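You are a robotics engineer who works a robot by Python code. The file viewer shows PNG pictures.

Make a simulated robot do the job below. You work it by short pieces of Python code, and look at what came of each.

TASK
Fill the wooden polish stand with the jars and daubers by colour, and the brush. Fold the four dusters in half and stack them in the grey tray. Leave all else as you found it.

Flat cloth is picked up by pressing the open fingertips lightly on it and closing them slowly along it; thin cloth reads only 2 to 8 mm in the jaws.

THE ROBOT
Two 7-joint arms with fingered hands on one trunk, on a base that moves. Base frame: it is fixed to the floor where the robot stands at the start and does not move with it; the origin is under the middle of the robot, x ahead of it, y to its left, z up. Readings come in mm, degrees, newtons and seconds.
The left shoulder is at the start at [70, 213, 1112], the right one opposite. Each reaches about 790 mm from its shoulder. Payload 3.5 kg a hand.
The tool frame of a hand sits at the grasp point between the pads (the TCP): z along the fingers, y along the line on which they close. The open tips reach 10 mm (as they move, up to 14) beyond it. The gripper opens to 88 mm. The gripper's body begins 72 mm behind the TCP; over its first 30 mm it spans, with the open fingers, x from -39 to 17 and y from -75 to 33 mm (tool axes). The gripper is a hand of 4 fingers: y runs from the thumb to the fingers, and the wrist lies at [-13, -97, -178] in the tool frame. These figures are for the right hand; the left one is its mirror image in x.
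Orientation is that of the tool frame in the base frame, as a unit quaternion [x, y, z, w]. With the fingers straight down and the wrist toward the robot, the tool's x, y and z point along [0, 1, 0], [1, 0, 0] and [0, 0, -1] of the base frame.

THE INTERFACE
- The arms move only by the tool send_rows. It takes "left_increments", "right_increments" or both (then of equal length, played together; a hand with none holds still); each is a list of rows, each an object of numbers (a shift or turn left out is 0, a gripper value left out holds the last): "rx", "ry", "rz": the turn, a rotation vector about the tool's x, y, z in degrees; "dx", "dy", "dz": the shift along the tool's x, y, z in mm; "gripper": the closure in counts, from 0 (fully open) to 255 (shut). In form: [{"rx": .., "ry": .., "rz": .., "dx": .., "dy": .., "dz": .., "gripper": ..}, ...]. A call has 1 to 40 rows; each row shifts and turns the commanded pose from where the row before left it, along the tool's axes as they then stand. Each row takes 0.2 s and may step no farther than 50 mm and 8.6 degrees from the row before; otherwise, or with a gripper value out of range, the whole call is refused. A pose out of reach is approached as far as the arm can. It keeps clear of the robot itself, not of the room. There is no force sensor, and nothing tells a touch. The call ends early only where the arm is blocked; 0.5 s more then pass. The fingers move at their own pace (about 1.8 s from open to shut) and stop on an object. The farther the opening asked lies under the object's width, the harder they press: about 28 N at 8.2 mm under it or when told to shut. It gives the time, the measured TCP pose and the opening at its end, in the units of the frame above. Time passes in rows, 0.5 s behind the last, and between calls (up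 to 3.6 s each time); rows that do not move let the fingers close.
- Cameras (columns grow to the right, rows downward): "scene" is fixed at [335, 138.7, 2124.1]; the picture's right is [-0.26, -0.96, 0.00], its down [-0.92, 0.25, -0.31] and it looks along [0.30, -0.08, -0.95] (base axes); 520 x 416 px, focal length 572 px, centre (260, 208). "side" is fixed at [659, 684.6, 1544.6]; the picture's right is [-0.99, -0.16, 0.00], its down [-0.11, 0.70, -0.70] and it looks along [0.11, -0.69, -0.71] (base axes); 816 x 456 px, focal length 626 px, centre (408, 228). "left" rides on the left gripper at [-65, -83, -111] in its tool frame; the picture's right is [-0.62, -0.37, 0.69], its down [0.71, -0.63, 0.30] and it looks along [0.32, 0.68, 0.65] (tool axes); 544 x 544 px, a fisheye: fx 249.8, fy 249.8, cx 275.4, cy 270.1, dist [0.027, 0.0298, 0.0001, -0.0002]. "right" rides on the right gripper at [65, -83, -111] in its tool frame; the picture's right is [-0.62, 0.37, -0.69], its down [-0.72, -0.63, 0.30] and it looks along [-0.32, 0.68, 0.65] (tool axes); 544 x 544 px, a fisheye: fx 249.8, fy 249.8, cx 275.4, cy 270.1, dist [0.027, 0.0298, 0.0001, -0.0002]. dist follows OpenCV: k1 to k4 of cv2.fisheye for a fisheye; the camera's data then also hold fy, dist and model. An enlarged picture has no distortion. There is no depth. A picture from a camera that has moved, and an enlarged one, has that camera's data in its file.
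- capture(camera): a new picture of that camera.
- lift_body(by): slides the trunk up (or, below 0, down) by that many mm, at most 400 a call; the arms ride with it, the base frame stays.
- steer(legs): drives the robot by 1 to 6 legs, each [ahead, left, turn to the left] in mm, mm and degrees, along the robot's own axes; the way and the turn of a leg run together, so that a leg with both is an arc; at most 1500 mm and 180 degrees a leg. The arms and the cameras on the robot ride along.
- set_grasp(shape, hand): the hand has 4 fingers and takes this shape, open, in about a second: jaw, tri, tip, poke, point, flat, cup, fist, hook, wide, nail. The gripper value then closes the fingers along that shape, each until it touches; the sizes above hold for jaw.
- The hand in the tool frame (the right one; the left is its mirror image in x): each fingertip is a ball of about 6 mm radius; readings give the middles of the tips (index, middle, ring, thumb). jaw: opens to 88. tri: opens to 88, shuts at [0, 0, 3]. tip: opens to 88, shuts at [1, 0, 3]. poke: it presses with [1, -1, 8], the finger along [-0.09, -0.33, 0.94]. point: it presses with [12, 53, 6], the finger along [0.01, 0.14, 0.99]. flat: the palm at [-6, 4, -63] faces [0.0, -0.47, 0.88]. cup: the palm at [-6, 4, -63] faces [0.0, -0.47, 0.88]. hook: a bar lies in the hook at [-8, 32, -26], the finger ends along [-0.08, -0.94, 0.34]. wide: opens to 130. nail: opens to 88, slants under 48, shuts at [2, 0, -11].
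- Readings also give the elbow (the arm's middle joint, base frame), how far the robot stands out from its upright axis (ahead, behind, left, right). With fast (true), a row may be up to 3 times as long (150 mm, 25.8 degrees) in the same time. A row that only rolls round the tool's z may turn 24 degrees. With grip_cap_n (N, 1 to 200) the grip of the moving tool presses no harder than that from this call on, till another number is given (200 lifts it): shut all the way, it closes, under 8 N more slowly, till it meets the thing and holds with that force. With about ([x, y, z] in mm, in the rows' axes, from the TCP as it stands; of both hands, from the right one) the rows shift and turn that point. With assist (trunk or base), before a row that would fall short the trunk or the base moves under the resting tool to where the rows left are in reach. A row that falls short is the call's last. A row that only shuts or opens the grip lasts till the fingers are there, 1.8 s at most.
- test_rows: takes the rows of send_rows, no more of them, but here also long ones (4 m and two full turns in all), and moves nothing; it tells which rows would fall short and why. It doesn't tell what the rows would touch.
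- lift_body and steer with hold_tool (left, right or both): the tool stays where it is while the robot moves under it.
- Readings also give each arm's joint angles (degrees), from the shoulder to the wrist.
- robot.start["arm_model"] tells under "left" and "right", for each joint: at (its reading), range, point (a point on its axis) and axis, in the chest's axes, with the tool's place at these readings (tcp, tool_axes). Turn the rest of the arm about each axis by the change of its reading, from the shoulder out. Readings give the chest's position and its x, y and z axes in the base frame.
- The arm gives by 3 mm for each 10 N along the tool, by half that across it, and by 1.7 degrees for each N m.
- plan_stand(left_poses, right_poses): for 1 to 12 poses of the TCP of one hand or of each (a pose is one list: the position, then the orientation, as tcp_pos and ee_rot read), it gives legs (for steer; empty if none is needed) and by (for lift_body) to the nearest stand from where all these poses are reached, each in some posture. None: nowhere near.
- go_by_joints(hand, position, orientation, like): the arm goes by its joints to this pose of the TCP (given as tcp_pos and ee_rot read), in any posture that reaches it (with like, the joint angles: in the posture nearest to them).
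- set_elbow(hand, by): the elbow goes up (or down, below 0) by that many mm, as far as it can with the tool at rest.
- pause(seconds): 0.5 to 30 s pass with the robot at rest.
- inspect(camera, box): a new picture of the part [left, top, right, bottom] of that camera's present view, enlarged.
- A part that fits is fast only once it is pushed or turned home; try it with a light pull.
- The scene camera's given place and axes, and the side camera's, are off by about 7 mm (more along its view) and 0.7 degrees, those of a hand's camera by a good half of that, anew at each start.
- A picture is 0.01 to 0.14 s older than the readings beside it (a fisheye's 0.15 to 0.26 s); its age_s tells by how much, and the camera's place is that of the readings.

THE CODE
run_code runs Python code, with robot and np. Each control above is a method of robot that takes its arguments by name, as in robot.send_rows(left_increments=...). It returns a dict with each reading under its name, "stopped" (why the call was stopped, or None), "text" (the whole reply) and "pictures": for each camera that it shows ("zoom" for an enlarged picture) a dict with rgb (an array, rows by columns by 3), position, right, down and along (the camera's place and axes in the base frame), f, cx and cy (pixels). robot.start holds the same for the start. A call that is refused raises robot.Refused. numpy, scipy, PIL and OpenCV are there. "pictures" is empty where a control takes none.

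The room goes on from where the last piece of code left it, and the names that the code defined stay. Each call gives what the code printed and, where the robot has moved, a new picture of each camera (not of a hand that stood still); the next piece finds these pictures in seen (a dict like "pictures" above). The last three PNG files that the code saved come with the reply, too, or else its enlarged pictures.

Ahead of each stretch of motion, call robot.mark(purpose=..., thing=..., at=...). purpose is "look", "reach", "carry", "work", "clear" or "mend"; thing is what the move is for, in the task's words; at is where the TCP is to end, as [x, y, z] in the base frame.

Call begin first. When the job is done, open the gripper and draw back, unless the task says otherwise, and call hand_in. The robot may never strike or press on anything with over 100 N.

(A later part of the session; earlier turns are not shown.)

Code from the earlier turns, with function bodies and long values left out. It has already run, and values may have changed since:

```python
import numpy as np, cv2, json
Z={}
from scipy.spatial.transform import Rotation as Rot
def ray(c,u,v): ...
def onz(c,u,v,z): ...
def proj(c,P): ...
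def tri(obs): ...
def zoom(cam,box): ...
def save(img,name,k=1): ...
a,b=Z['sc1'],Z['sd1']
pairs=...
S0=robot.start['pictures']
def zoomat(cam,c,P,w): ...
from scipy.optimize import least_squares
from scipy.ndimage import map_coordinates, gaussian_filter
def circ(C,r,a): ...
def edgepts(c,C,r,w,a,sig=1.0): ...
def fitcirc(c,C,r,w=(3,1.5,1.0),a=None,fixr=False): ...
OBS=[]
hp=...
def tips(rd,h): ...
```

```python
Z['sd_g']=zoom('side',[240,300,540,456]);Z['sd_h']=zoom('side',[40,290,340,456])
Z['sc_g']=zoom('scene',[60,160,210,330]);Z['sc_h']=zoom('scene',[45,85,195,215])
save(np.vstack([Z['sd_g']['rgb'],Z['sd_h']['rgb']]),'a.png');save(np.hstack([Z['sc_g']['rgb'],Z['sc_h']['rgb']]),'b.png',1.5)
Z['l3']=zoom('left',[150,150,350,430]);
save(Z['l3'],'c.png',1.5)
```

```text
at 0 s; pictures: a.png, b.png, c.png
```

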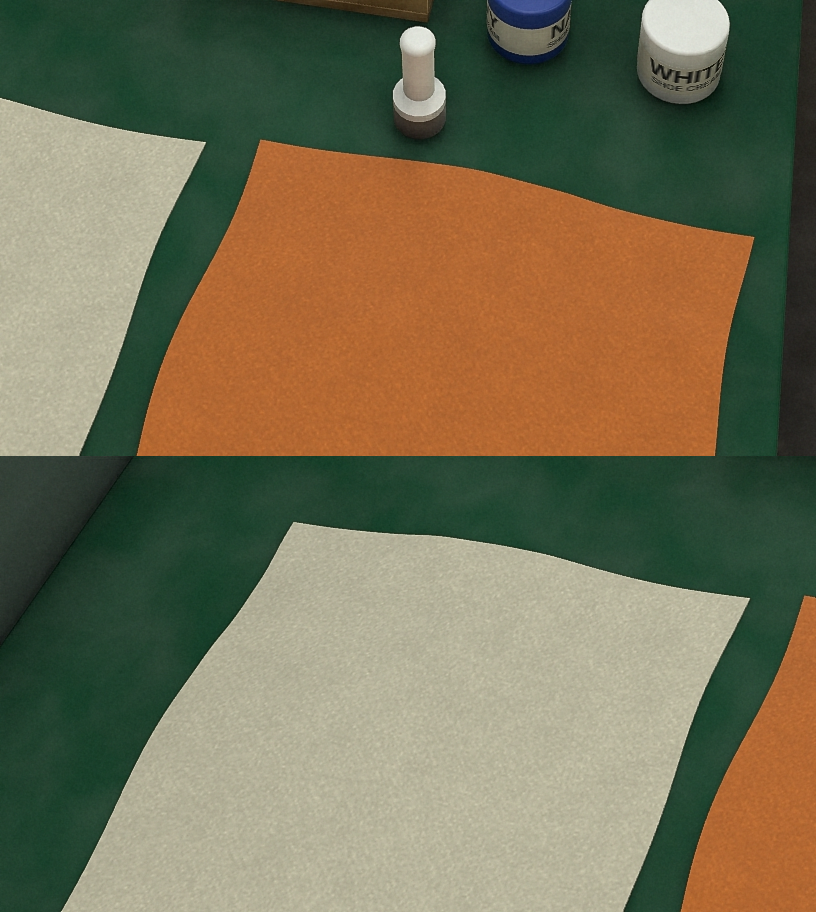

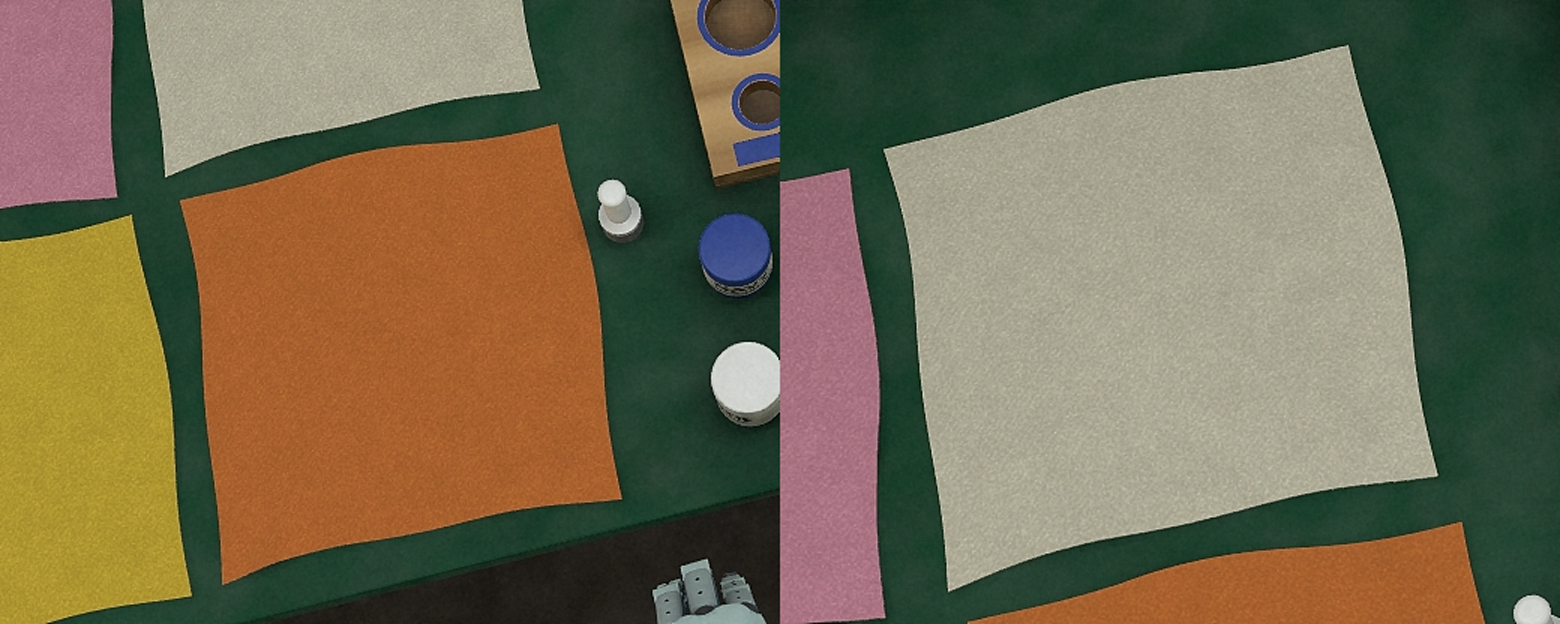

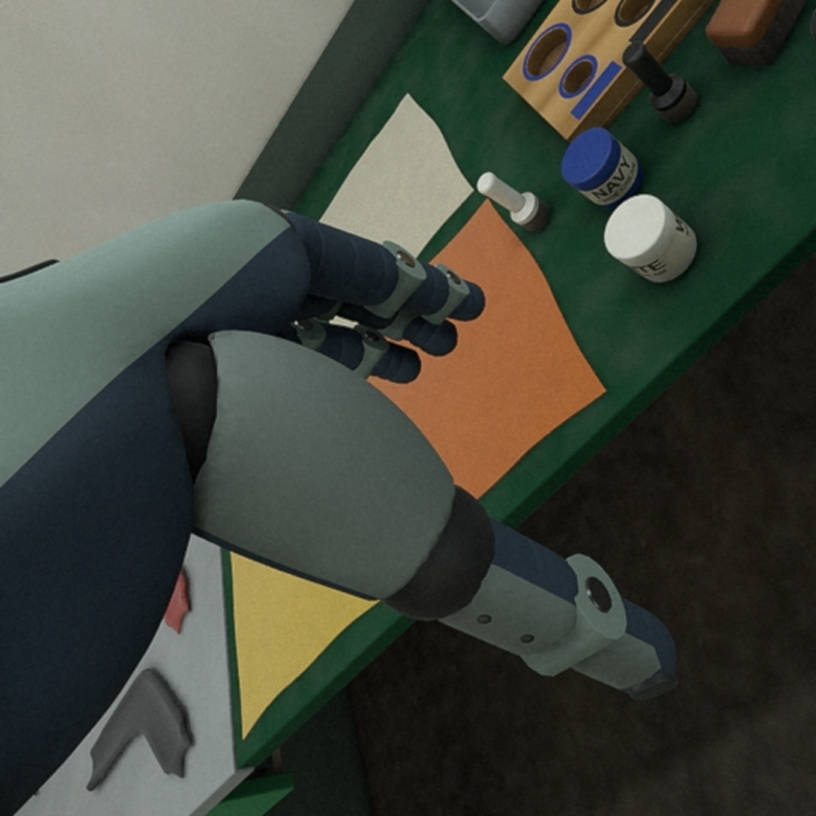

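```python
def add(cam,vw,k,u,v,s=1): OBS.append((cam,Z[vw],k,u/s,v/s))
add('side','sd_g','oFR',260.5,140);add('side','sd_g','oNR',754.5,237.5);add('side','sd_g','wNR',206.5,142.5);add('side','sd_h','wFR',293.5,522-456)
add('scene','sc_g','oFR',558,124,1.5);add('scene','sc_g','oNR',622.5,499,1.5);add('scene','sc_h','wNR',1438-780,476,1.5);add('scene','sc_h','wFR',1349-780,45,1.5)
add('scene','sc_h','wFL',884-780,149,1.5);add('scene','sc_h','wNL',948-780,592,1.5);add('scene','sc_g','oFL',180,200,1.5);add('scene','sc_g','oNL',222,585,1.5)
add('scene','sc_g','yFR',132,215,1.5);add('scene','sc_g','yNR',191.5,596,1.5);add('scene','sc_g','pNR',117,197,1.5);add('scene','sc_h','pFR',849-780,169,1.5)
add('left','l3','oNR',606,391,1.5);add('left','l3','wFR',408,93,1.5);add('left','l3','oFR',489,198,1.5);add('left','l3','wNR',474,190,1.5);add('left','l3','yNL',243,740,1.5)
add('right','r1','wFR',863,486,2);add('right','r1','oFR',632,422,2);add('right','r1','pFR',662,186,2);add('right','r1','wFL',684,212,2)
# dauber tops (centre of knob)
add('side','sd_a','Dwhite',123.5,256);add('side','sd_c','Dblack',218,274);add('side','sd_e','Dred',152,51);add('side','sd_e','Dblue',676,196)
add('scene','sc_a','Dwhite',75,73);add('scene','sc_a','Dblack',445.5,90.5);add('scene','sc_e','Dblue',831.5-520,394)
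# stand corners
add('side','sd_b','c1',58,824-456);add('side','sd_a','c2',145,149);add('side','sd_d','c4',238,522-456);add('side','sd_d','c3',678,572-456)
add('scene','sc_b','c1',31.5,526-416);add('scene','sc_a','c2',241,45);add('scene','sc_d','c4',381,26);add('scene','sc_d','c3',482,333)
add('left','l2','c1',99,677,1.5);add('left','l2','c2',208,781,1.5);add('right','r2','c1',1185-816,200,1.5);add('right','r2','c2',905-816,153,1.5)
# robot fingertips as absolute references
FIX={'Lth':tips(robot.start,'left')[3],'Lring':tips(robot.start,'left')[2],'Rth':tips(robot.start,'right')[3],'Rind':tips(robot.start,'right')[0]}
add('side','sideleft0','Lth',717,299);add('side','sideleft0','Lring',273,321);add('side','sideright0','Rth',1440-816,315);add('side','sideright0','Rind',1141-816,301)
add('scene','sceneright0','Rind',1098-780,258,1.5);add('scene','sceneleft0','Lring',313,245,1.5)
CAMS=['scene','side','left','right']
def corr(c,x):
    c=dict(c);R=Rot.from_rotvec(np.radians(x[3:6]))
    c['position']=np.array(c['position'])+x[:3]
    for k in ['right','down','along']: c[k]=R.apply(c[k])
    return c
groups={'top':['Hblue','Hblack','Hwhite','Hred','hblue','hblack','hwhite','hred','c1','c2','c3','c4'],'cloth':['oFR','oNR','wNR','wFR','wFL','wNL','oFL','oNL','yFR','yNR','pNR','pFR','yNL'],'dau':['Dwhite','Dblack','Dred','Dblue']}
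def BA():
    feats=sorted({o[2] for o in OBS});fi={k:i for i,k in enumerate(feats)}
    gz={'top':836,'cloth':812,'dau':875}
    X0=[]
    for k in feats:
        o=[o for o in OBS if o[2]==k][0]
        g=[g for g in groups if k in groups[g]]
        X0.append(FIX[k] if k in FIX else onz(o[1],o[3],o[4],gz[g[0]] if g else 840))
    n=len(CAMS)*6
    def f(x):
        X=x[n:].reshape(-1,3);r=[]
        for cam,c,k,u,v in OBS:
            i=CAMS.index(cam);cc=corr(c,x[6*i:6*i+6]);P=X[fi[k]]
            mm=np.dot(P-cc['position'],cc['along'])/cc['f']
            sg=0.15 if k[0] in 'Hh' and cam in('scene','side') else (0.4 if cam in('scene','side') or k[0] in 'Hh' else 1.2)
            r+=list((proj(cc,P)[0]-[u,v])*mm/sg)
        for i,cam in enumerate(CAMS):
            sp,sr=(6,0.5) if cam in('scene','side') else (4,0.45)
            r+=list(x[6*i:6*i+3]/sp)+list(x[6*i+3:6*i+6]/sr)
        for g,ks in groups.items():
            zz=np.array([X[fi[k],2] for k in ks if k in fi]);r+=list((zz-zz.mean())/(0.15 if g=='top' else 0.5))
        for k in FIX: r+=list((X[fi[k]]-FIX[k])/2.5)
        return np.array(r)
    s=least_squares(f,np.r_[np.zeros(n),np.ravel(X0)],loss='soft_l1',f_scale=2)
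    X=s.x[n:].reshape(-1,3)
    return {c:s.x[6*i:6*i+6] for i,c in enumerate(CAMS)},{k:X[fi[k]] for k in feats},s
CX,PT,sol=BA()
print(CX);
for k,v in PT.items(): print(k,v, (v-FIX[k]) if k in FIX else '')
print(np.sqrt(np.mean(sol.fun**2)),np.abs(sol.fun).max())
```

```text
{'scene': array([ 1.35,  0.11, -6.58,  0.21, -0.2 , -0.31]), 'side': array([-0.88,  2.39,  1.6 , -0.04,  0.01,  0.05]), 'left': array([ 2.04,  2.37, -7.25,  0.12, -0.12, -0.02]), 'right': array([-3.27, -2.62,  1.73, -0.29, -0.49,  0.67])}
Dblack [714.04  45.58 879.82] 
Dblue [ 603.8  -219.16  879.63] 
Dred [ 764.33 -266.53  879.82] 
Dwhite [758.8  179.35 880.01] 
Hblack [867.26   2.78 840.52] 
Hblue [868.92  70.99 840.52] 
Hred [ 863.94 -133.6   840.57] 
Hwhite [865.6  -65.38 840.53] 
Lring [ 486.7   196.96 1057.12] [0.77 1.31 4.08]
Lth [ 385.62  171.34 1054.21] [ 0.12 -0.62  0.58]
Rind [ 546.24 -256.15 1006.81] [-0.38 -1.38 -1.07]
Rth [ 447.21 -259.47 1008.92] [-0.18  0.34 -0.54]
c1 [905.59 112.03 840.51] 
c2 [765.66 115.4  840.5 ] 
c3 [ 756.77 -244.67  840.53] 
c4 [ 896.76 -248.65  840.52] 
hblack [805.12   4.33 840.57] 
hblue [806.79  72.53 840.56] 
hred [ 801.78 -132.08  840.59] 
hwhite [803.46 -63.85 840.55] 
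oFL [852.49 454.34 815.24] 
oFR [837.5  204.86 815.23] 
oNL [599.55 471.96 815.24] 
oNR [585.11 222.13 815.3 ] 
pFR [1117.38  471.58  815.08] 
pNR [865.59 493.64 815.24] 
wFL [1123.55  452.04  815.56] 
wFR [1117.95  201.87  814.97] 
wNL [870.41 461.02 815.24] 
wNR [864.68 210.81 815.29] 
yFR [850.76 486.22 815.24] 
yNL [599.81 744.97 815.24] 
yNR [597.97 491.22 815.24] 
0.43170244811116365 2.017428324807973
at 0 s; pictures: none, as the robot has not moved
```

```python
def K(cam,c): return corr(c,CX[cam])
def ZZ(k): return K({'sc':'scene','sd':'side'}.get(k[:2],'left' if k[0]=='l' else 'right'),Z[k])
def T(*obs): return tri([(ZZ(k),u,v) for k,u,v in obs])
# jars: lid top face centres
J={}
Z['sc_w']=zoomat('scene',S0['scene'],[630,125,850],87)
for k,sc,sd,guess,sdp in [('white','sc_w','sd_a',(627,127),(715,207)),('blue','sc_a','sd_a',(710,113),(371,122)),('black','sc_c','sd_c',(614,-35),(627,156)),('red','sc_e','sd_e',(673,-211),(426,242))]:
    c=ZZ(sc);g=onz(ZZ('sc1'),*pairs['J'+k][0],857)
    # far half of the lid outline in the scene picture
    C,r,e,n=fitcirc(c,g,22,w=(3,2,1),a=np.radians(np.linspace(-100,100,60)))
    C2,r2,e2,n2=fitcirc(ZZ(sd),onz(ZZ(sd),*sdp,857),22,w=(3,2,1),a=np.radians(np.linspace(180,360,60)))
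    P,err=tri([(c,*proj(c,C)[0]),(ZZ(sd),*proj(ZZ(sd),C2)[0])]);J[k]=P
    print(k,C,r,e,C2,r2,e2,P,err)
print('brush top corners');
for p in [(683-520,160),(731-520,231),(953-520,84),(905-520,15)]: print(onz(ZZ('sc_c'),*p,846))
print('slot');SL=[onz(ZZ('sc_d'),*p,840.5) for p in [(261,86),(353,64),(434,310),(339,332)]];print(np.array(SL))
print([onz(ZZ('sd_d'),p[0],p[1]-456,840.5) for p in [(270,558),(627,598),(606,678),(240,636)]])
print('slot floor',T(('sc_d',349,82),('sd_d',271,603-456)))
print('tray',[T(('sc3',*p),('sd2',*q)) for p,q in [((48,133),(191,329)),((100,335),(493,371)),((467,251),(634,71)),((403,56),(383,45))]])
```

```text
white [628.95 127.89 857.  ] 22.443486125754745 0.054013499444810265 [628.94 125.86 857.  ] 22.31641199373863 0.03554994047658866 [628.71 127.82 859.27] [0.3, 0.3]
blue [711.35 114.91 857.  ] 22.475658612500375 0.062014817546726775 [711.39 112.97 857.  ] 22.34735485707187 0.04777394758617248 [710.92 114.91 859.23] [0.3, 0.3]
black [614.93 -34.06 857.  ] 21.48497723360649 0.1020687773769513 [615.2  -37.49 857.  ] 21.263122370609924 0.12014258438987824 [614.8  -33.8  860.23] [0.6, 0.6]
red [ 673.51 -211.11  857.  ] 23.84803153914083 0.32783517472430823 [ 674.44 -215.44  857.  ] 22.18344701505347 0.08418948940324888 [ 673.46 -210.41  860.46] [0.9, 0.9]
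brush top corners
[704.44   5.72 846.  ]
[671.85  -4.24 846.  ]
[ 705.94 -104.79  846.  ]
[738.42 -95.14 846.  ]
slot
[[ 884.1  -192.63  840.5 ]
 [ 883.4  -232.17  840.5 ]
 [ 770.87 -229.27  840.5 ]
 [ 772.11 -189.53  840.5 ]]
[array([ 882.9 , -231.75,  840.5 ]), array([ 770.88, -229.34,  840.5 ]), array([ 771.68, -189.73,  840.5 ]), array([ 883.9 , -192.12,  840.5 ])]
slot floor (array([ 883.89, -233.38,  821.79]), [0.1, 0.1])
tray [(array([1176.9 ,   78.56,  859.2 ]), [0.7, 0.7]), (array([973.67,  82.44, 858.4 ]), [1.0, 1.0]), (array([ 965.47, -239.74,  860.55]), [0.6, 0.6]), (array([1172.05, -247.12,  856.24]), [0.7, 0.7])]
at 0 s; pictures: 031_zoom.png
```

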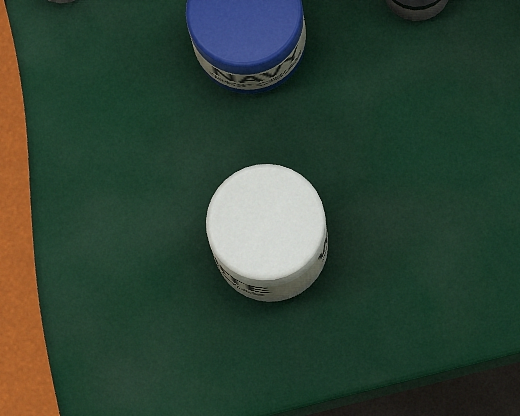

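```python
AM=robot.start['arm_model']
def fk(h,q,full=False):
    m=AM[h];R=np.eye(3);t=np.zeros(3);pts=[];axs=[]
    for i in range(7):
        ax=np.array(m['axis'][i]);p=np.array(m['point'][i])
        pts.append(R@p+t);axs.append(R@ax)
        Ri=Rot.from_rotvec(ax/np.linalg.norm(ax)*np.radians(q[i]-m['at'][i])).as_matrix()
        t=t+R@(p-Ri@p);R=R@Ri
    P=R@np.array(m['tcp'])+t;M=R@np.array(m['tool_axes']).T
    return (P,M,np.array(pts)) if full else (P,M)
DOWN=Rot.from_matrix(np.array([[0,1,0],[1,0,0],[0,0,-1.]]).T)
def ori(yaw=0,pitch=0,roll=0):
    # yaw about base z; pitch>0: fingers lean ahead (away from the wrist side)
    return Rot.from_euler('z',yaw,degrees=True)*Rot.from_euler('y',-pitch,degrees=True)*Rot.from_euler('x',roll,degrees=True)*DOWN
def ik(h,P,R,chest,q0=None):
    m=AM[h];lo,hi=np.array(m['range']).T;q0=np.array(m['at'] if q0 is None else q0,float)
    Pl=np.array(P)-chest;Rm=R.as_matrix();mid=(lo+hi)/2
    def f(q):
        p,M=fk(h,q)
        return np.r_[p-Pl,np.degrees(Rot.from_matrix(M@Rm.T).as_rotvec())*4,0.002*(q-q0),1.0*((q-mid)/((hi-lo)/2))**6]
    s=least_squares(f,np.clip(q0,lo+1,hi-1),bounds=(lo,hi))
    return s.x,float(np.linalg.norm(s.fun[:6])),float(np.min(np.minimum(s.x-lo,hi-s.x)))
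tasks={'right':[((705,-50,840),19),((827,-211,850),89),((673,-211,852),0),((864,-134,860),0),((764,-267,874),0),((802,-132,882),0),((604,-219,874),0),((604,-219,960),0),((807,73,882),0),((615,-34,852),0)],
'left':[((629,128,852),0),((629,128,940),0),((866,-65,860),0),((615,-34,852),0),((867,3,860),0),((711,115,852),0),((759,179,874),0),((803,-64,882),0)]}
np.set_printoptions(precision=1,suppress=True)
for bx in [230,280]:
  for h in tasks:
    for P,y in tasks[h]:
        q,e,mg=ik(h,P,ori(y),np.array([bx,-30,1111.6]));print(bx,h,P,y,q,round(e,1),round(mg))
print(robot.plan_stand(left_poses=[list(P)+list(ori(y).as_quat()) for P,y in tasks['left']],right_poses=[list(P)+list(ori(y).as_quat()) for P,y in tasks['right']])['text'])
print('edge',[onz(K('scene',S0['scene']),u,v,814) for u,v in [(0,352),(200,302),(417,247)]])
ims=[]
for cam in ['left','right']:
    im=S0[cam]['rgb'].astype(float);ims.append(np.clip(255*(im/255)**0.5*1.3,0,255).astype(np.uint8))
save(np.hstack(ims),'a.png',1.5)
```

```text
230 right (705, -50, 840) 19 [119.7   7.7  44.8 113.7  36.2  23.6 -10.3] 0.0 30
230 right (827, -211, 850) 89 [103.2  18.7  16.7  49.7 -30.9 -58.4 -76.1] 0.0 42
230 right (673, -211, 852) 0 [126.8  32.5  36.5 131.5  44.7  32.2  -4.8] 0.0 12
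230 right (864, -134, 860) 0 [115.1   6.6  35.3  78.5  33.2   2.1 -13.1] 0.0 30
230 right (764, -267, 874) 0 [133.4  29.1  20.2 111.6  24.   14.1 -20.6] 0.0 32
230 right (802, -132, 882) 0 [124.9   9.5  35.8  98.2  35.9   8.6  -4.7] 0.0 32
230 right (604, -219, 874) 0 [147.1  -3.4   2.2 144.    0.9  31.7   4.3] 15.5 0
230 right (604, -219, 960) 0 [168.6   7.7   9.9 144.   12.6   8.1   3.2] 19.5 0
230 right (807, 73, 882) 0 [ 99.8 -15.2  74.3  54.4  68.1  16.5 -19.9] 0.0 8
230 right (615, -34, 852) 0 [123.2  -8.8  57.1 126.7  65.2  21.7  41.7] 0.0 14
230 left (629, 128, 852) 0 [125.5  25.8  41.3 140.4  54.4  36.7  13. ] 0.0 4
230 left (629, 128, 940) 0 [141.5  32.3  49.7 143.6  59.7  17.1  12.2] 0.0 0
230 left (866, -65, 860) 0 [ 95.2  -7.2  73.4  48.   60.   15.5 -34.2] 0.0 16
230 left (615, -34, 852) 0 [122.6  -9.7  58.1 125.3  66.1  21.   41.7] 0.0 13
230 left (867, 3, 860) 0 [104.9   2.4  55.5  66.2  49.6   7.1 -21.9] 0.0 25
230 left (711, 115, 852) 0 [123.5  24.3  40.4 121.7  44.8  27.   -2.6] 0.0 22
230 left (759, 179, 874) 0 [125.8  35.7  37.7 112.4  39.5  18.5 -21.7] 0.0 32
230 left (803, -64, 882) 0 [109.8  -3.9  60.7  77.   59.1  10.6  -7.6] 0.0 19
280 right (705, -50, 840) 19 [119.6   7.6  49.3 123.9  44.3  30.2  -1. ] 0.0 20
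280 right (827, -211, 850) 89 [114.6  17.9   4.3  71.7 -36.2 -45.1 -77.3] 0.0 41
280 right (673, -211, 852) 0 [129.5  29.4  34.3 142.4  47.8  38.3   6.6] 0.0 2
280 right (864, -134, 860) 0 [120.9   8.6  34.4  94.2  33.8   9.4  -6.3] 0.0 32
280 right (764, -267, 874) 0 [131.8  43.8  32.5 123.   39.4  22.8 -23.6] 0.0 21
280 right (802, -132, 882) 0 [128.3  11.8  37.9 111.1  39.8  15.    1.6] 0.0 33
280 right (604, -219, 874) 0 [147.3  -8.8  -0.7 144.   -5.1  25.6   4.6] 55.2 0
280 right (604, -219, 960) 0 [170.   16.   17.5 144.   23.5  -1.8   3.5] 56.7 0
280 right (807, 73, 882) 0 [107.9 -14.1  67.3  73.7  67.8  12.7  -1. ] 0.0 9
280 right (615, -34, 852) 0 [125.1 -15.7  61.8 135.1  70.8  20.5  57.7] 0.0 7
280 left (629, 128, 852) 0 [140.1  -5.6  17.2 144.   19.3  35.2  21.5] 26.4 0
280 left (629, 128, 940) 0 [161.8   7.6  24.5 144.   24.7   8.3  14.6] 36.7 0
280 left (866, -65, 860) 0 [104.1  -4.1  62.9  71.1  59.1  13.7 -13.1] 0.0 19
280 left (615, -34, 852) 0 [124.7 -16.5  62.6 133.5  71.4  19.7  57.3] 0.0 7
280 left (867, 3, 860) 0 [111.3   4.8  52.1  84.1  49.7  11.7  -9.6] 0.0 28
280 left (711, 115, 852) 0 [123.5  25.3  43.4 132.8  52.7  32.9   7.5] 0.0 11
280 left (759, 179, 874) 0 [126.3  42.5  42.1 124.3  47.3  25.3 -18. ] 0.0 20
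280 left (803, -64, 882) 0 [115.6  -3.9  58.8  91.8  59.9  12.2   5.6] 0.0 19
legs: None
by: None
edge [array([582.1, 676.2, 814. ]), array([570.7, 221.8, 814. ]), array([ 559.5, -299.2,  814. ])]
at 0 s; pictures: scene, side, a.png
```

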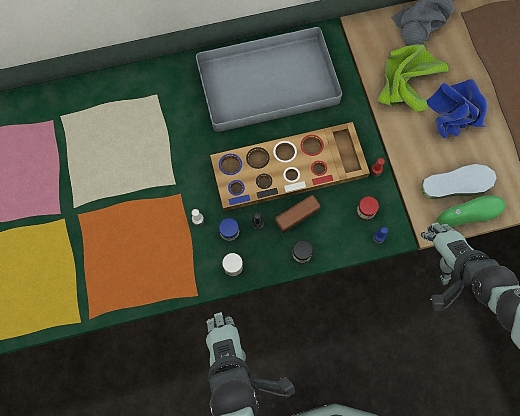

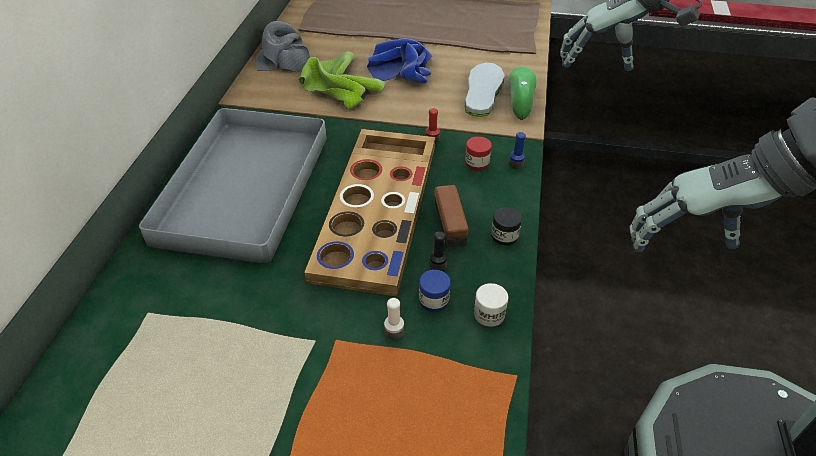

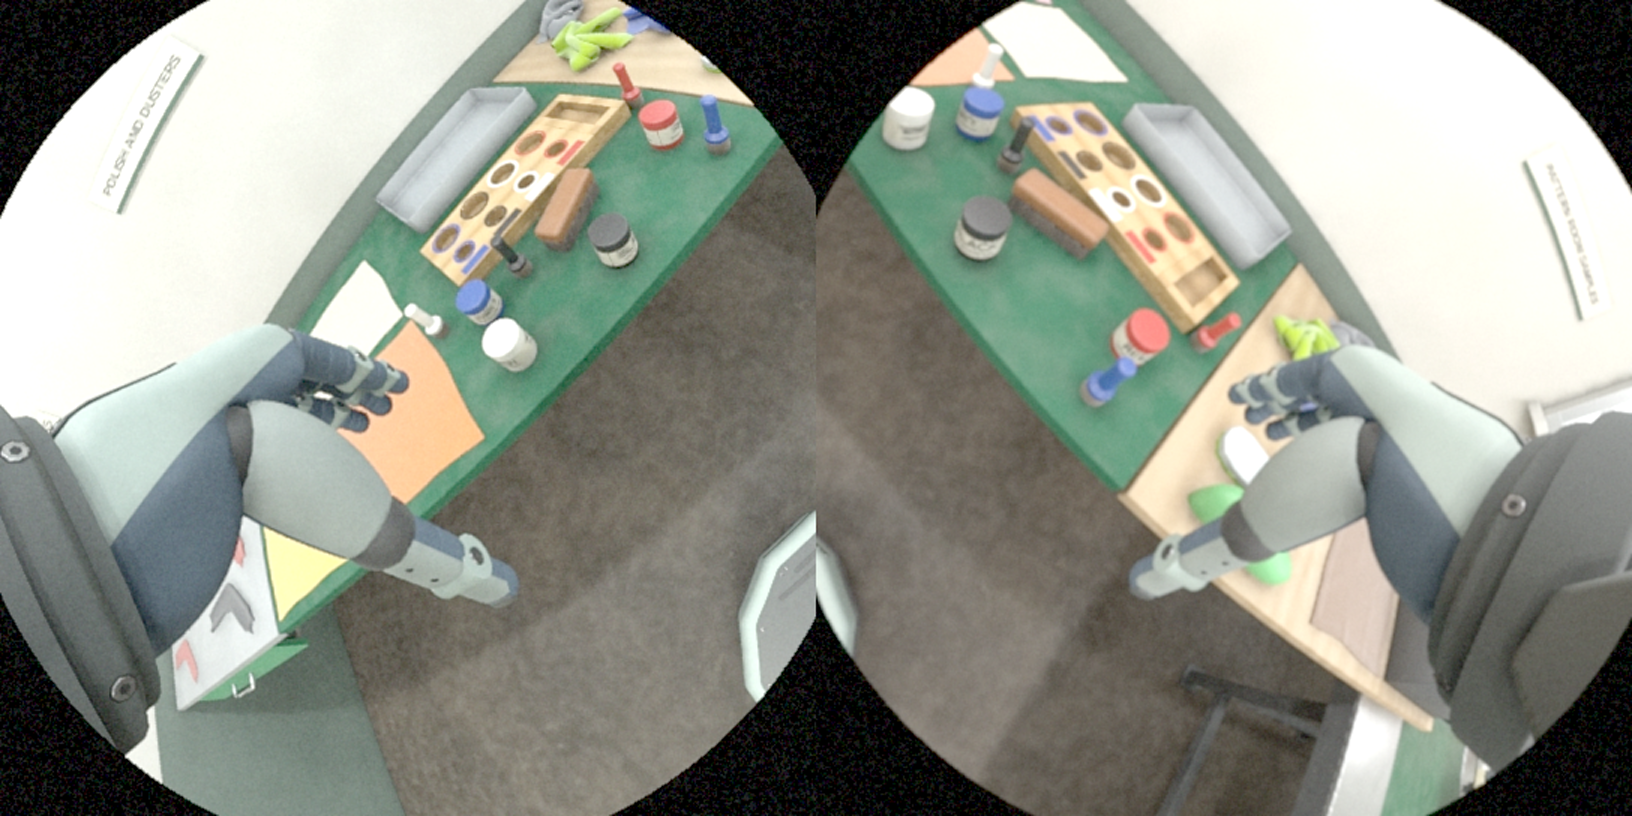

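```python
tasks={'right':[((705,-50,840),19),((827,-211,850),89),((827,-211,900),89),((673,-211,852),20),((864,-134,860),20),((764,-267,874),20),((802,-132,882),20),((604,-219,874),0),((604,-219,874),20),((604,-219,960),20),((807,73,882),20),((615,-34,852),20),((867,3,860),20)],
'left':[((629,128,852),0),((629,128,852),-20),((629,128,930),-20),((866,-65,860),-20),((866,-65,920),-20),((711,115,852),-20),((869,71,860),-20),((759,179,874),-20),((803,-64,882),-20),((714,46,874),-20),((805,4,882),-20)]}
for bx in [200]:
  for h in tasks:
    for P,y in tasks[h]:
        q,e,mg=ik(h,P,ori(y),np.array([bx,-20,1111.6]));print(bx,h,P,y,q,round(e,1),round(mg))
TZ=814.3
def drawpoly(im,c,P,col=(255,0,0),closed=True):
    p=proj(c,P);cv2.polylines(im,[np.round((p-.5)*16).astype(np.int32)],closed,col,1,cv2.LINE_AA,4)
AA=np.linspace(0,2*np.pi,60)
def box(C,ang,L,W,z):
    u=np.array([np.cos(np.radians(ang)),np.sin(np.radians(ang))]);v=np.array([-u[1],u[0]])
    return np.array([[*(np.array(C[:2])+a*u*L/2+b*v*W/2),z] for a,b in [(1,1),(1,-1),(-1,-1),(-1,1)]])
ims=[]
for k in ['sd_c','sd_e','sc_c']:
    c=ZZ(k);im=c['rgb'].copy()
    for n,P in J.items():
        for z in [TZ,858.5]: drawpoly(im,c,circ([P[0],P[1],z],22.3,AA))
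    for n in ['black','red','blue']:
        P=PT['D'+n]
        for z,r in [(TZ,13.3),(835,13.3),(879,8.8)]: drawpoly(im,c,circ([P[0],P[1],z],r,AA),(0,255,255))
    for z in [TZ,832,847]: drawpoly(im,c,box([705,-49.6],-71.4,108,35.5,z),(255,255,0))
    ims.append(im)
save(np.vstack(ims[:2]),'a.png',1.3);save(ims[2],'b.png',1.5)
```

```text
200 right (705, -50, 840) 19 [119.8   8.1  41.1 108.1  31.   19.5 -15.2] 0.0 31
200 right (827, -211, 850) 89 [ 93.9  17.1  30.9  31.  -13.  -71.3 -89.3] 0.0 29
200 right (827, -211, 900) 89 [100.8  18.2  28.8  35.3 -16.4 -72.9 -83.7] 0.0 33
200 right (673, -211, 852) 20 [132.   36.3  22.1 123.2  17.   19.5 -41.7] 0.0 21
200 right (864, -134, 860) 20 [113.1   7.5  25.3  68.6  11.8 -10.8 -30.5] 0.0 31
200 right (764, -267, 874) 20 [132.6  18.9  -0.3 100.2  -9.2  -0.7 -35.2] 0.0 37
200 right (802, -132, 882) 20 [124.7  11.1  24.8  90.6  13.1  -1.2 -27.1] 0.0 34
200 right (604, -219, 874) 0 [131.9  40.2  38.5 141.6  52.2  32.9  -1.9] 0.0 2
200 right (604, -219, 874) 20 [144.8   4.4 -13.  139.2 -25.   25.2 -36.5] 0.0 5
200 right (604, -219, 960) 20 [161.7  -8.6 -21.4 140.4 -34.2   7.8 -28.7] 0.0 4
200 right (807, 73, 882) 20 [ 98.7  -7.1  73.6  55.6  53.9   9.  -45.2] 0.0 16
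200 right (615, -34, 852) 20 [121.    7.5  51.9 126.   46.8  29.2   1. ] 0.0 18
200 right (867, 3, 860) 20 [ 97.8  -4.8  59.3  44.5  41.6  -5.3 -49.4] 0.0 18
200 left (629, 128, 852) 0 [123.5  26.2  43.4 133.4  53.   33.3   7.1] 0.0 11
200 left (629, 128, 852) -20 [115.9  46.   51.9 132.4  44.3  30.6 -34.8] 0.0 12
200 left (629, 128, 930) -20 [128.2  47.4  58.4 134.9  54.5  16.8 -26.9] 0.0 9
200 left (866, -65, 860) -20 [ 94.7  -9.2  65.1  36.4  45.6  -3.8 -55.1] 0.0 14
200 left (866, -65, 920) -20 [103.5  -9.4  60.3  39.6  47.1 -11.3 -48.7] 0.0 14
200 left (711, 115, 852) -20 [122.8  29.4  36.3 113.7  26.1  17.8 -35.2] 0.0 30
200 left (869, 71, 860) -20 [108.3   9.   38.5  64.   23.2  -9.5 -39.2] 0.0 32
200 left (759, 179, 874) -20 [124.5  35.9  33.4 102.7  23.3   5.2 -46.6] 0.0 41
200 left (803, -64, 882) -20 [105.6   1.2  63.   70.3  46.7   5.8 -36.6] 0.0 24
200 left (714, 46, 874) -20 [122.7  18.5  44.1 110.4  33.4  15.8 -23.7] 0.0 34
200 left (805, 4, 882) -20 [114.    8.4  48.3  81.5  34.3   2.1 -31.6] 0.0 31
at 0 s; pictures: a.png, b.png
```

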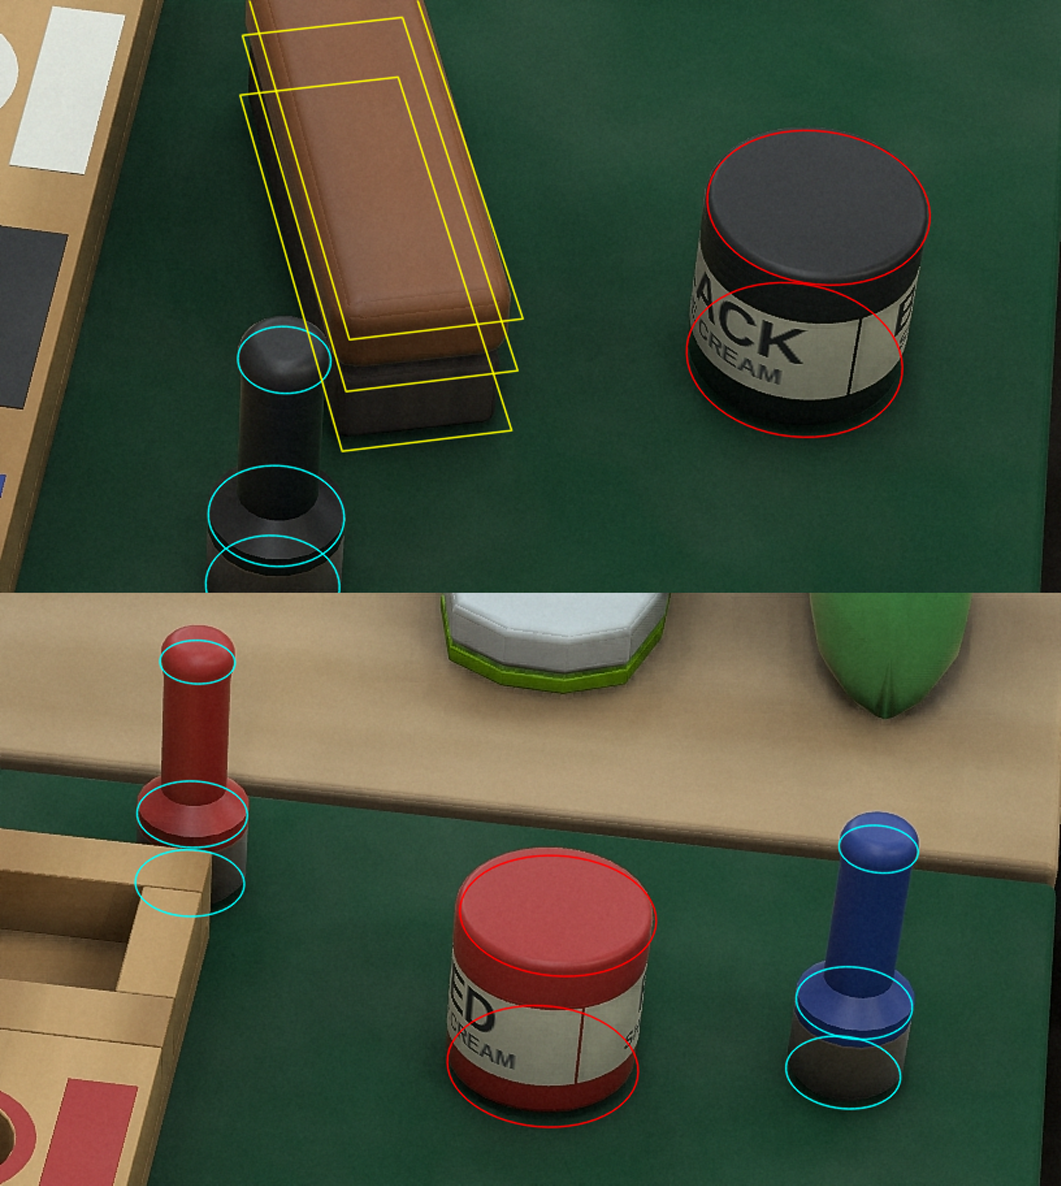

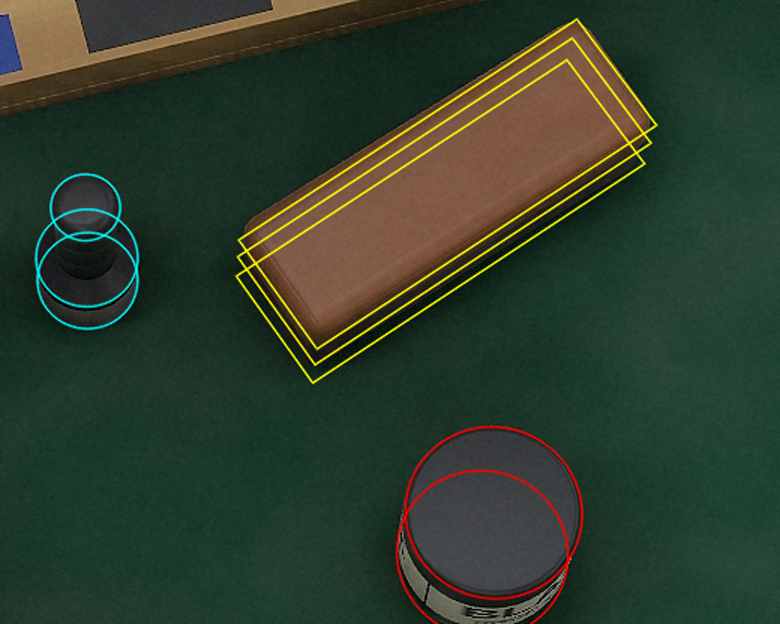

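```python
from scipy.spatial import ConvexHull
def hullsamples(c,M,step=5):
    p=proj(c,M);hv=ConvexHull(p).vertices;out=[]
    L=np.linalg.norm(p[np.roll(hv,-1)]-p[hv],axis=1);cs=np.r_[0,np.cumsum(L)]
    for s in np.arange(0,cs[-1],step):
        j=np.searchsorted(cs,s,side='right')-1;i0,i1=hv[j],hv[(j+1)%len(hv)];t=(s-cs[j])/L[j]
        d=(p[i1]-p[i0])/L[j];out.append((i0,i1,t,d[1],-d[0]))
    return np.array(out)
def silfit(views,models,x0,ws=(3,1.5,0.8),sel=None,prior=None,thr=2.5):
    # models(x)-> list of point sets; views: corrected camera dicts
    x=np.array(x0,float);ims=[gaussian_filter(c['rgb'].astype(float),(1,1,0)) for c in views]
    for w in ws:
        D=[]
        for vi,(c,img) in enumerate(zip(views,ims)):
            H,W=img.shape[:2]
            for mi,M in enumerate(models(x)):
                hs=hullsamples(c,M);i0=hs[:,0].astype(int);i1=hs[:,1].astype(int);t=hs[:,2:3];n=hs[:,3:5]
                P=M[i0]*(1-t)+M[i1]*t;p=proj(c,P);sc=c['f']/np.dot(M.mean(0)-c['position'],c['along'])
                ds=np.linspace(-w*sc,w*sc,31);q=p[:,None]+ds[None,:,None]*n[:,None]
                ok=(q[...,0].min(1)>1)&(q[...,1].min(1)>1)&(q[...,0].max(1)<W-2)&(q[...,1].max(1)<H-2)
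                v=np.stack([map_coordinates(img[...,k],[q[...,1]-.5,q[...,0]-.5],order=1) for k in range(3)],-1)
                g=np.linalg.norm(np.gradient(v,axis=1),axis=2)/(ds[1]-ds[0]);j=g.argmax(1)
                ok&=(g.max(1)>thr)&(j>0)&(j<30)
                if sel is not None: ok&=sel(vi,mi,P,p,v)
                ww=np.where(np.abs(np.arange(31)[None]-j[:,None])<=3,g**4,0);e=(ww*ds).sum(1)/(ww.sum(1)+1e-9)
                D.append((c,mi,i0[ok],i1[ok],t[ok],n[ok],(p+e[:,None]*n)[ok],sc))
        def f(x):
            Ms=models(x);r=[((proj(c,Ms[mi][i0]*(1-t)+Ms[mi][i1]*t)-e)*n).sum(1)/sc for c,mi,i0,i1,t,n,e,sc in D if len(i0)]
            if prior is not None: r.append(prior(x))
            return np.concatenate(r)
        s=least_squares(f,x,loss='cauchy',f_scale=0.25);x=s.x
    return x,round(float(np.median(np.abs(s.fun))),2),len(s.fun)
def drawhull(im,c,M,col=(255,255,0)):
    p=proj(c,M);p=p[ConvexHull(p).vertices];cv2.polylines(im,[np.round((p-.5)*16).astype(np.int32)],True,col,1,cv2.LINE_AA,4)
SPH=np.array([[np.cos(e)*np.cos(a),np.cos(e)*np.sin(a),np.sin(e)] for e in np.radians(np.arange(-90,91,22.5)) for a in np.radians(np.arange(0,360,22.5))])
def rbox(C,ang,L,W,z0,z1,r):
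    B=np.vstack([box(C,ang,L-2*r,W-2*r,z0+r),box(C,ang,L-2*r,W-2*r,z1-r)]);return (B[:,None]+r*SPH[None]).reshape(-1,3)
A48=np.radians(np.arange(0,360,6))
def lathe(C,prof): return np.vstack([circ([C[0],C[1],C[2]+z],r,A48) for r,z in prof])
def jarM(C,R=22.3,H=45,f=2.5): return lathe(C,[(R-f*(1-np.cos(a)),H-f+f*np.sin(a)) for a in np.radians([0,30,60,90])]+[(R-f*(1-np.cos(a)),f-f*np.sin(a)) for a in np.radians([0,30,60,90])])
np.set_printoptions(precision=2,suppress=True)
Z['sd_br']=zoomat('side',S0['side'],[705,-50,835],170)
vs=[ZZ('sc_c'),ZZ('sd_br')]
x,e,n=silfit(vs,lambda x:[rbox(x[:2],x[2],x[3],x[4],x[5],x[6],4)],[706,-50,-71.4,106,35,833,849]);print('brush',x,e,n);BR=x
ims=[]
for c in vs:
    im=c['rgb'].copy();drawhull(im,c,rbox(x[:2],x[2],x[3],x[4],x[5],x[6],4));ims.append(im[:416])
save(np.hstack(ims),'a.png',1.3)
for k,sc,sd in [('white','sc_w','sd_a'),('blue','sc_a','sd_a'),('black','sc_c','sd_c'),('red','sc_e','sd_e')]:
    x,e,n=silfit([ZZ(sc),ZZ(sd)],lambda x:[jarM(x[:3],x[3],x[4])],[*J[k][:2],815,22.3,46],ws=(2,1,0.8));print(k,x,e,n);J[k]=x[:3]
```

```text
brush [706.06 -50.01 -72.63 106.41  36.37 834.49 853.57] 0.06 266
white [628.94 127.81 816.25  22.34  44.72] 0.08 229
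blue [711.16 114.88 816.31  22.37  44.58] 0.07 207
black [615.23 -34.1  812.22  21.23  49.48] 0.2 180
red [ 674.41 -211.56  816.67   22.4    44.48] 0.07 195
at 0 s; pictures: a.png
```

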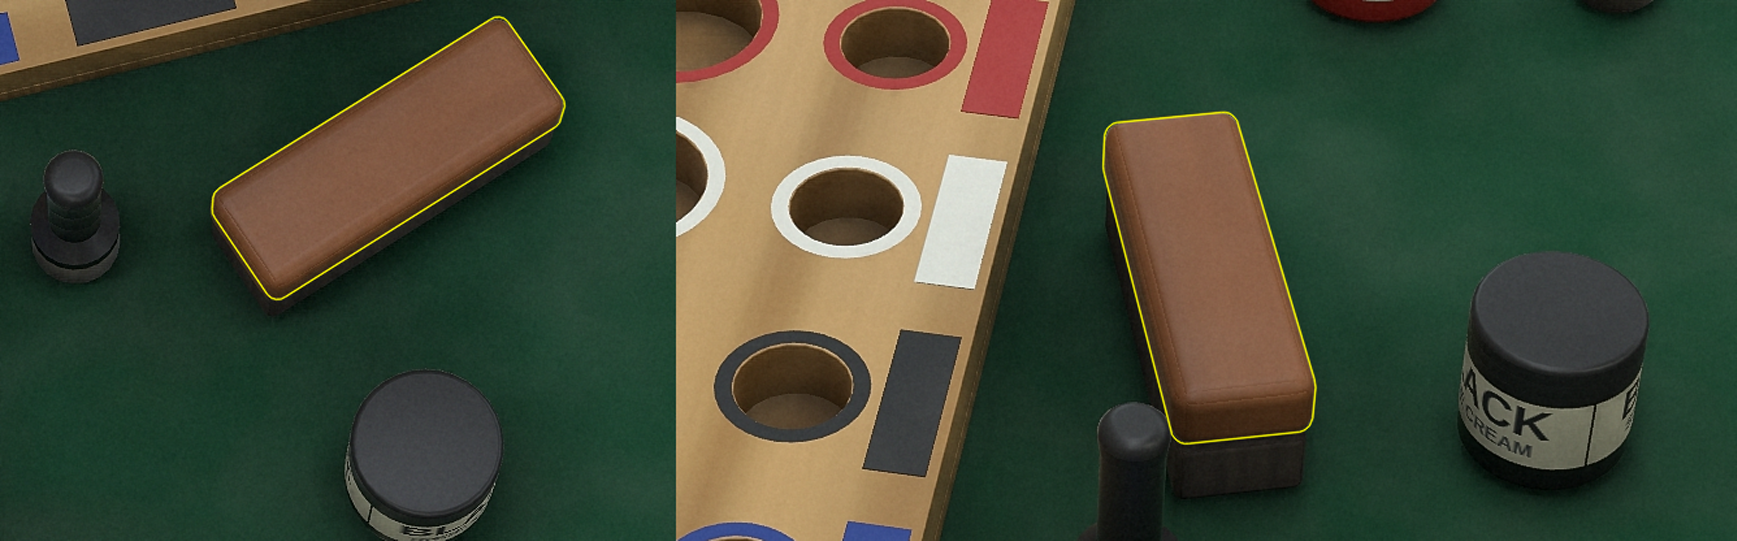

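```python
def knobM(C,H=70,R=9): # upper handle and knob
    return lathe(C,[(8.2,35),(8.2,H-12),(R,H-8),(R,H-6.5),(R*0.93,H-4),(R*0.75,H-1.7),(R*0.45,H-0.2)])
def headM(C,R=13.5,h=19): return lathe(C,[(R-1,0),(R,1.5),(R,h),(8.2,h+5.5)])
D={}
Z['sc_db']=zoomat('scene',S0['scene'],[604,-219,850],87);Z['sc_dr']=zoomat('scene',S0['scene'],[764,-266,850],87)
Z['sd_dw']=zoomat('side',S0['side'],[740,120,850],160)
ims=[]
for k,sc,sd in [('white','sc_a','sd_dw'),('black','sc_a','sd_dw'),('blue','sc_db','sd_e'),('red','sc_dr','sd_e')]:
    vs=[ZZ(sc),ZZ(sd)]
    mod=lambda x:[knobM([x[0],x[1],815.3],x[2]),headM([x[0],x[1],815.3],x[3],x[4])]
    x,e,n=silfit(vs,mod,[*PT['D'+k][:2],70,13.5,19],ws=(2,1,0.8),thr=1.5);print(k,x,e,n);D[k]=np.array([x[0],x[1],815.3])
    for c in vs:
        im=c['rgb'].copy()
        for M in mod(x): drawhull(im,c,M)
        u,v=proj(c,[x[0],x[1],850])[0].astype(int);im=cv2.copyMakeBorder(im,150,150,150,150,0);ims.append(im[v:v+300,u+70:u+230])
save(np.hstack(ims),'a.png',1.3)
x,e,n=silfit([ZZ('sc_c'),ZZ('sd_c')],lambda x:[jarM([x[0],x[1],816.3],22.35,44.7)],[615,-34],ws=(1.5,1,0.6),thr=1);print(x,e,n);J['black']=np.array([*x,816.3])

from scipy.spatial.transform import Slerp
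LAST=dict(robot.start)
def pose(h): return np.array(LAST[h+'_tcp_pos'],float),Rot.from_quat(LAST[h+'_ee_rot'])
def cnt(w): return float(np.clip(255*(1-w/88.),0,255))
GR={'left':0.,'right':0.}
def plan(h,wps,v=220,acc=600,rad=40,vend=60,w=35,start=None,n=None):
    """wps: list of (pos, rot or None, opening or None). Rounded corners, eased speed. Returns poses."""
    P0,R0=start or pose(h);Ps=[P0];Rs=[R0];Gs=[GR[h]]
    for p,r,g in wps:
        Ps.append(np.array(p,float));Rs.append(Rs[-1] if r is None else r);Gs.append(Gs[-1] if g is None else cnt(g))
    Ps=np.array(Ps);m=len(Ps)-1;L=np.linalg.norm(np.diff(Ps,axis=0),axis=1)+1e-6
    U=np.linspace(0,m,m*200+1);X=np.stack([np.interp(U,np.arange(m+1),Ps[:,k]) for k in range(3)],1)
    rads=rad if np.ndim(rad) else [rad]*m
    for i in range(1,m):
        r=min(rads[i-1],L[i-1]*(0.5 if i>1 else 0.8),L[i]*(0.5 if i<m-1 else 0.8))
        if r<0.5: continue
        a,b=r/L[i-1],r/L[i];A=Ps[i]+(Ps[i-1]-Ps[i])*a;B=Ps[i]+(Ps[i+1]-Ps[i])*b
        k=(U>=i-a)&(U<=i+b);t=np.where(U[k]<i,0.5*(U[k]-(i-a))/a,0.5+0.5*(U[k]-i)/b)[:,None]
        X[k]=(1-t)**2*A+2*t*(1-t)*Ps[i]+t**2*B
    RR=Slerp(np.arange(m+1),Rot.concatenate(Rs))(U);G=np.interp(U,np.arange(m+1),Gs)
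    ds=np.maximum(np.linalg.norm(np.diff(X,axis=0),axis=1),np.degrees((RR[:-1].inv()*RR[1:]).magnitude())*v/w)+1e-9
    s=np.r_[0,np.cumsum(ds)];sm=(s[1:]+s[:-1])/2
    sp=np.minimum(v,np.minimum(np.sqrt(2*acc*sm+20**2),np.sqrt(2*acc*0.4*(s[-1]-sm)+10**2)))
    t=np.r_[0,np.cumsum(ds/sp)];N=n or max(1,int(np.ceil(t[-1]/0.2)));tt=np.linspace(0,t[-1],N+1)[1:]
    u=np.interp(tt,t,U);sl=Slerp(U,RR)
    return [(np.array([np.interp(x,U,X[:,k]) for k in range(3)]),sl(min(x,m)),float(np.interp(x,U,G))) for x in u]
def torows(h,poses,start=None):
    P,R=start or pose(h);rows=[]
    for p,r,g in poses:
        d=R.inv().apply(p-P);rv=np.degrees((R.inv()*r).as_rotvec())
        row=dict(dx=float(d[0]),dy=float(d[1]),dz=float(d[2]),rx=float(rv[0]),ry=float(rv[1]),rz=float(rv[2]))
        if g is not None: row['gripper']=float(g)
        rows.append(row);P,R=p,r
    return rows
def upd(r,show=True):
    LAST.update({k:v for k,v in r.items() if k not in('pictures',)})
    if r.get('stopped'): print('STOPPED',r['stopped'])
    if show: st()
    return r
def st():
    for h in ['left','right']:
        P,R=pose(h);e=(R*DOWN.inv()).as_euler('ZYX',degrees=True)
        print(h,P,'yaw/pitch/roll',e*[1,-1,1],'w',LAST[h+'_grip_width'],'q',np.round(LAST[h+'_joint angles']).astype(int))
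    print('t',LAST['time'],'base',LAST['robot x, y, heading'],'chest',LAST['chest position'])
def send(L=None,R=None,test=False,show=True,**kw):
    a={}
    if L is not None: a['left_increments']=torows('left',L)
    if R is not None: a['right_increments']=torows('right',R)
    n=max(len(v) for v in a.values())
    for v in a.values(): v+=[{'dx':0.}]*(n-len(v))
    if test: print(robot.test_rows(**a)['text']);return
    r=robot.send_rows(**a,**kw)
    for h,p in(('left',L),('right',R)):
        if p is not None and p[-1][2] is not None: GR[h]=p[-1][2]
    upd(r,show)
    for h,p in(('left',L),('right',R)):
        if p is not None and show: print(h,'rows',len(p),'err',pose(h)[0]-p[-1][0])
    return r
def grip(L=None,R=None,show=True,**kw):
    a={}
    for h,w in(('left',L),('right',R)):
        if w is not None: a[h+'_increments']=[{'gripper':cnt(w)}];GR[h]=cnt(w)
    return upd(robot.send_rows(**a,**kw),show)
def mark(p,t,at): robot.mark(purpose=p,thing=t,at=[float(x) for x in at])
```

```text
white [759.02 179.56  70.87  13.43  22.16] 0.16 171
black [714.01  45.57  71.28  13.38  22.26] 0.18 151
blue [ 603.86 -219.2    70.79   13.37   22.62] 0.14 173
red [ 764.49 -267.69   70.54   13.43   22.14] 0.17 169
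[615.15 -33.72] 0.17 162
at 0 s; pictures: a.png
```

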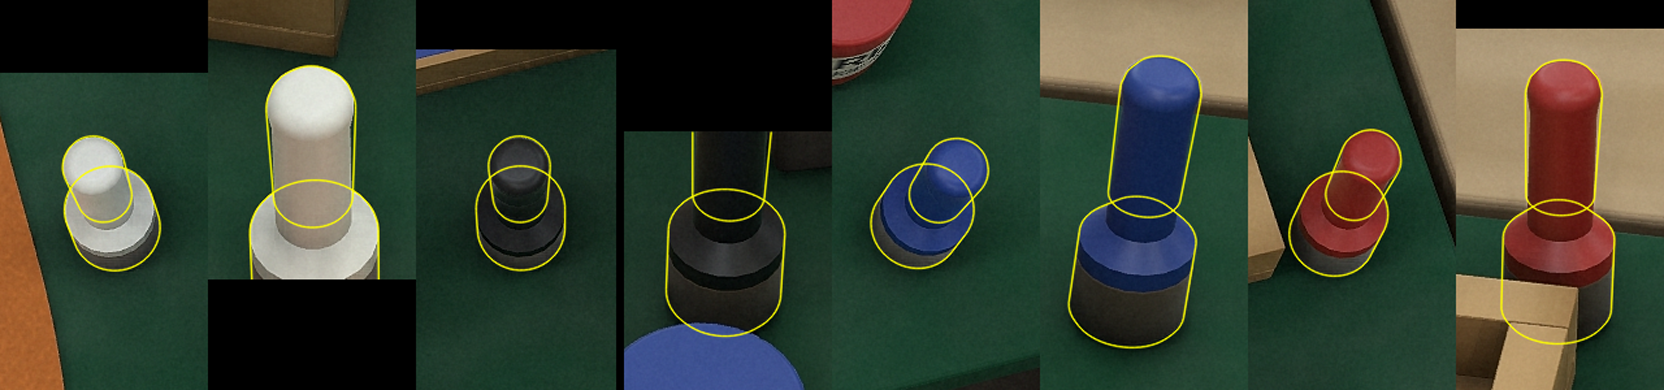

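```python
mark('reach','white jar',[636,162,1054])
r=upd(robot.steer(legs=[[203,-10,0]]))
r=upd(robot.set_grasp(shape='tri',hand='left'))
print(r['text'])
```

```text
left [ 640.2  161.5 1053.4] yaw/pitch/roll [ 0.   -0.73  0.24] w 87.6 q [168  29  36 130  46 -10  -2]
right [ 701.8 -270.7 1009.2] yaw/pitch/roll [-0.32 -0.65  0.32] w 87.6 q [164  12  -3 120   5  -7 -12]
t 2.2 base [205.1, -11.9, 0.1] chest [207.0, -10.0, 1111.8]
left [ 639.   161.8 1054.1] yaw/pitch/roll [ 0.   -0.57  0.24] w 86.3 q [168  29  37 130  46 -10  -2]
right [ 700.4 -270.5 1009.9] yaw/pitch/roll [-0.32 -0.49  0.32] w 87.6 q [164  12  -3 120   5  -7 -12]
t 3.1 base [205.1, -11.9, 0.1] chest [205.7, -10.0, 1111.8]
time: 3.1
left_tcp_pos: [639.0, 161.8, 1054.1]
left_ee_rot: [0.707, 0.707, -0.002, -0.005]
left_grip_width: 86.3
left_shape: tri
left_fingertips: [[-7.0, 48.8, 2.0], [6.9, 50.0, 2.9], [21.3, -6.1, -41.8], [0.0, -50.1, 0.7]]
left_joint angles: [167.7, 28.8, 36.6, 130.5, 45.7, -9.7, -1.7]
left_elbow: [353.1, 330.0, 1368.1]
right_tcp_pos: [700.4, -270.5, 1009.9]
right_ee_rot: [0.709, 0.705, -0.001, -0.005]
right_grip_width: 87.6
right_shape: jaw
right_fingertips: [[5.6, 49.3, 2.0], [-9.0, 49.4, 2.0], [-23.3, 50.1, -0.1], [0.0, -49.9, 1.1]]
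right_joint angles: [164.4, 12.4, -3.4, 120.2, 4.9, -6.7, -12.1]
right_elbow: [378.0, -287.9, 1381.1]
trunk travel left (down, up): [-675.0, 165.0]
robot x, y, heading: [205.1, -11.9, 0.1]
stands out: [560.0, 260.0, 410.0, 330.0]
chest position: [205.7, -10.0, 1111.8]
chest axes: [[1.0, -0.0012, -0.0022], [0.0012, 1.0, 0.0], [0.0022, 0.0, 1.0]]
at 3 s; pictures: scene, right, left, side
```

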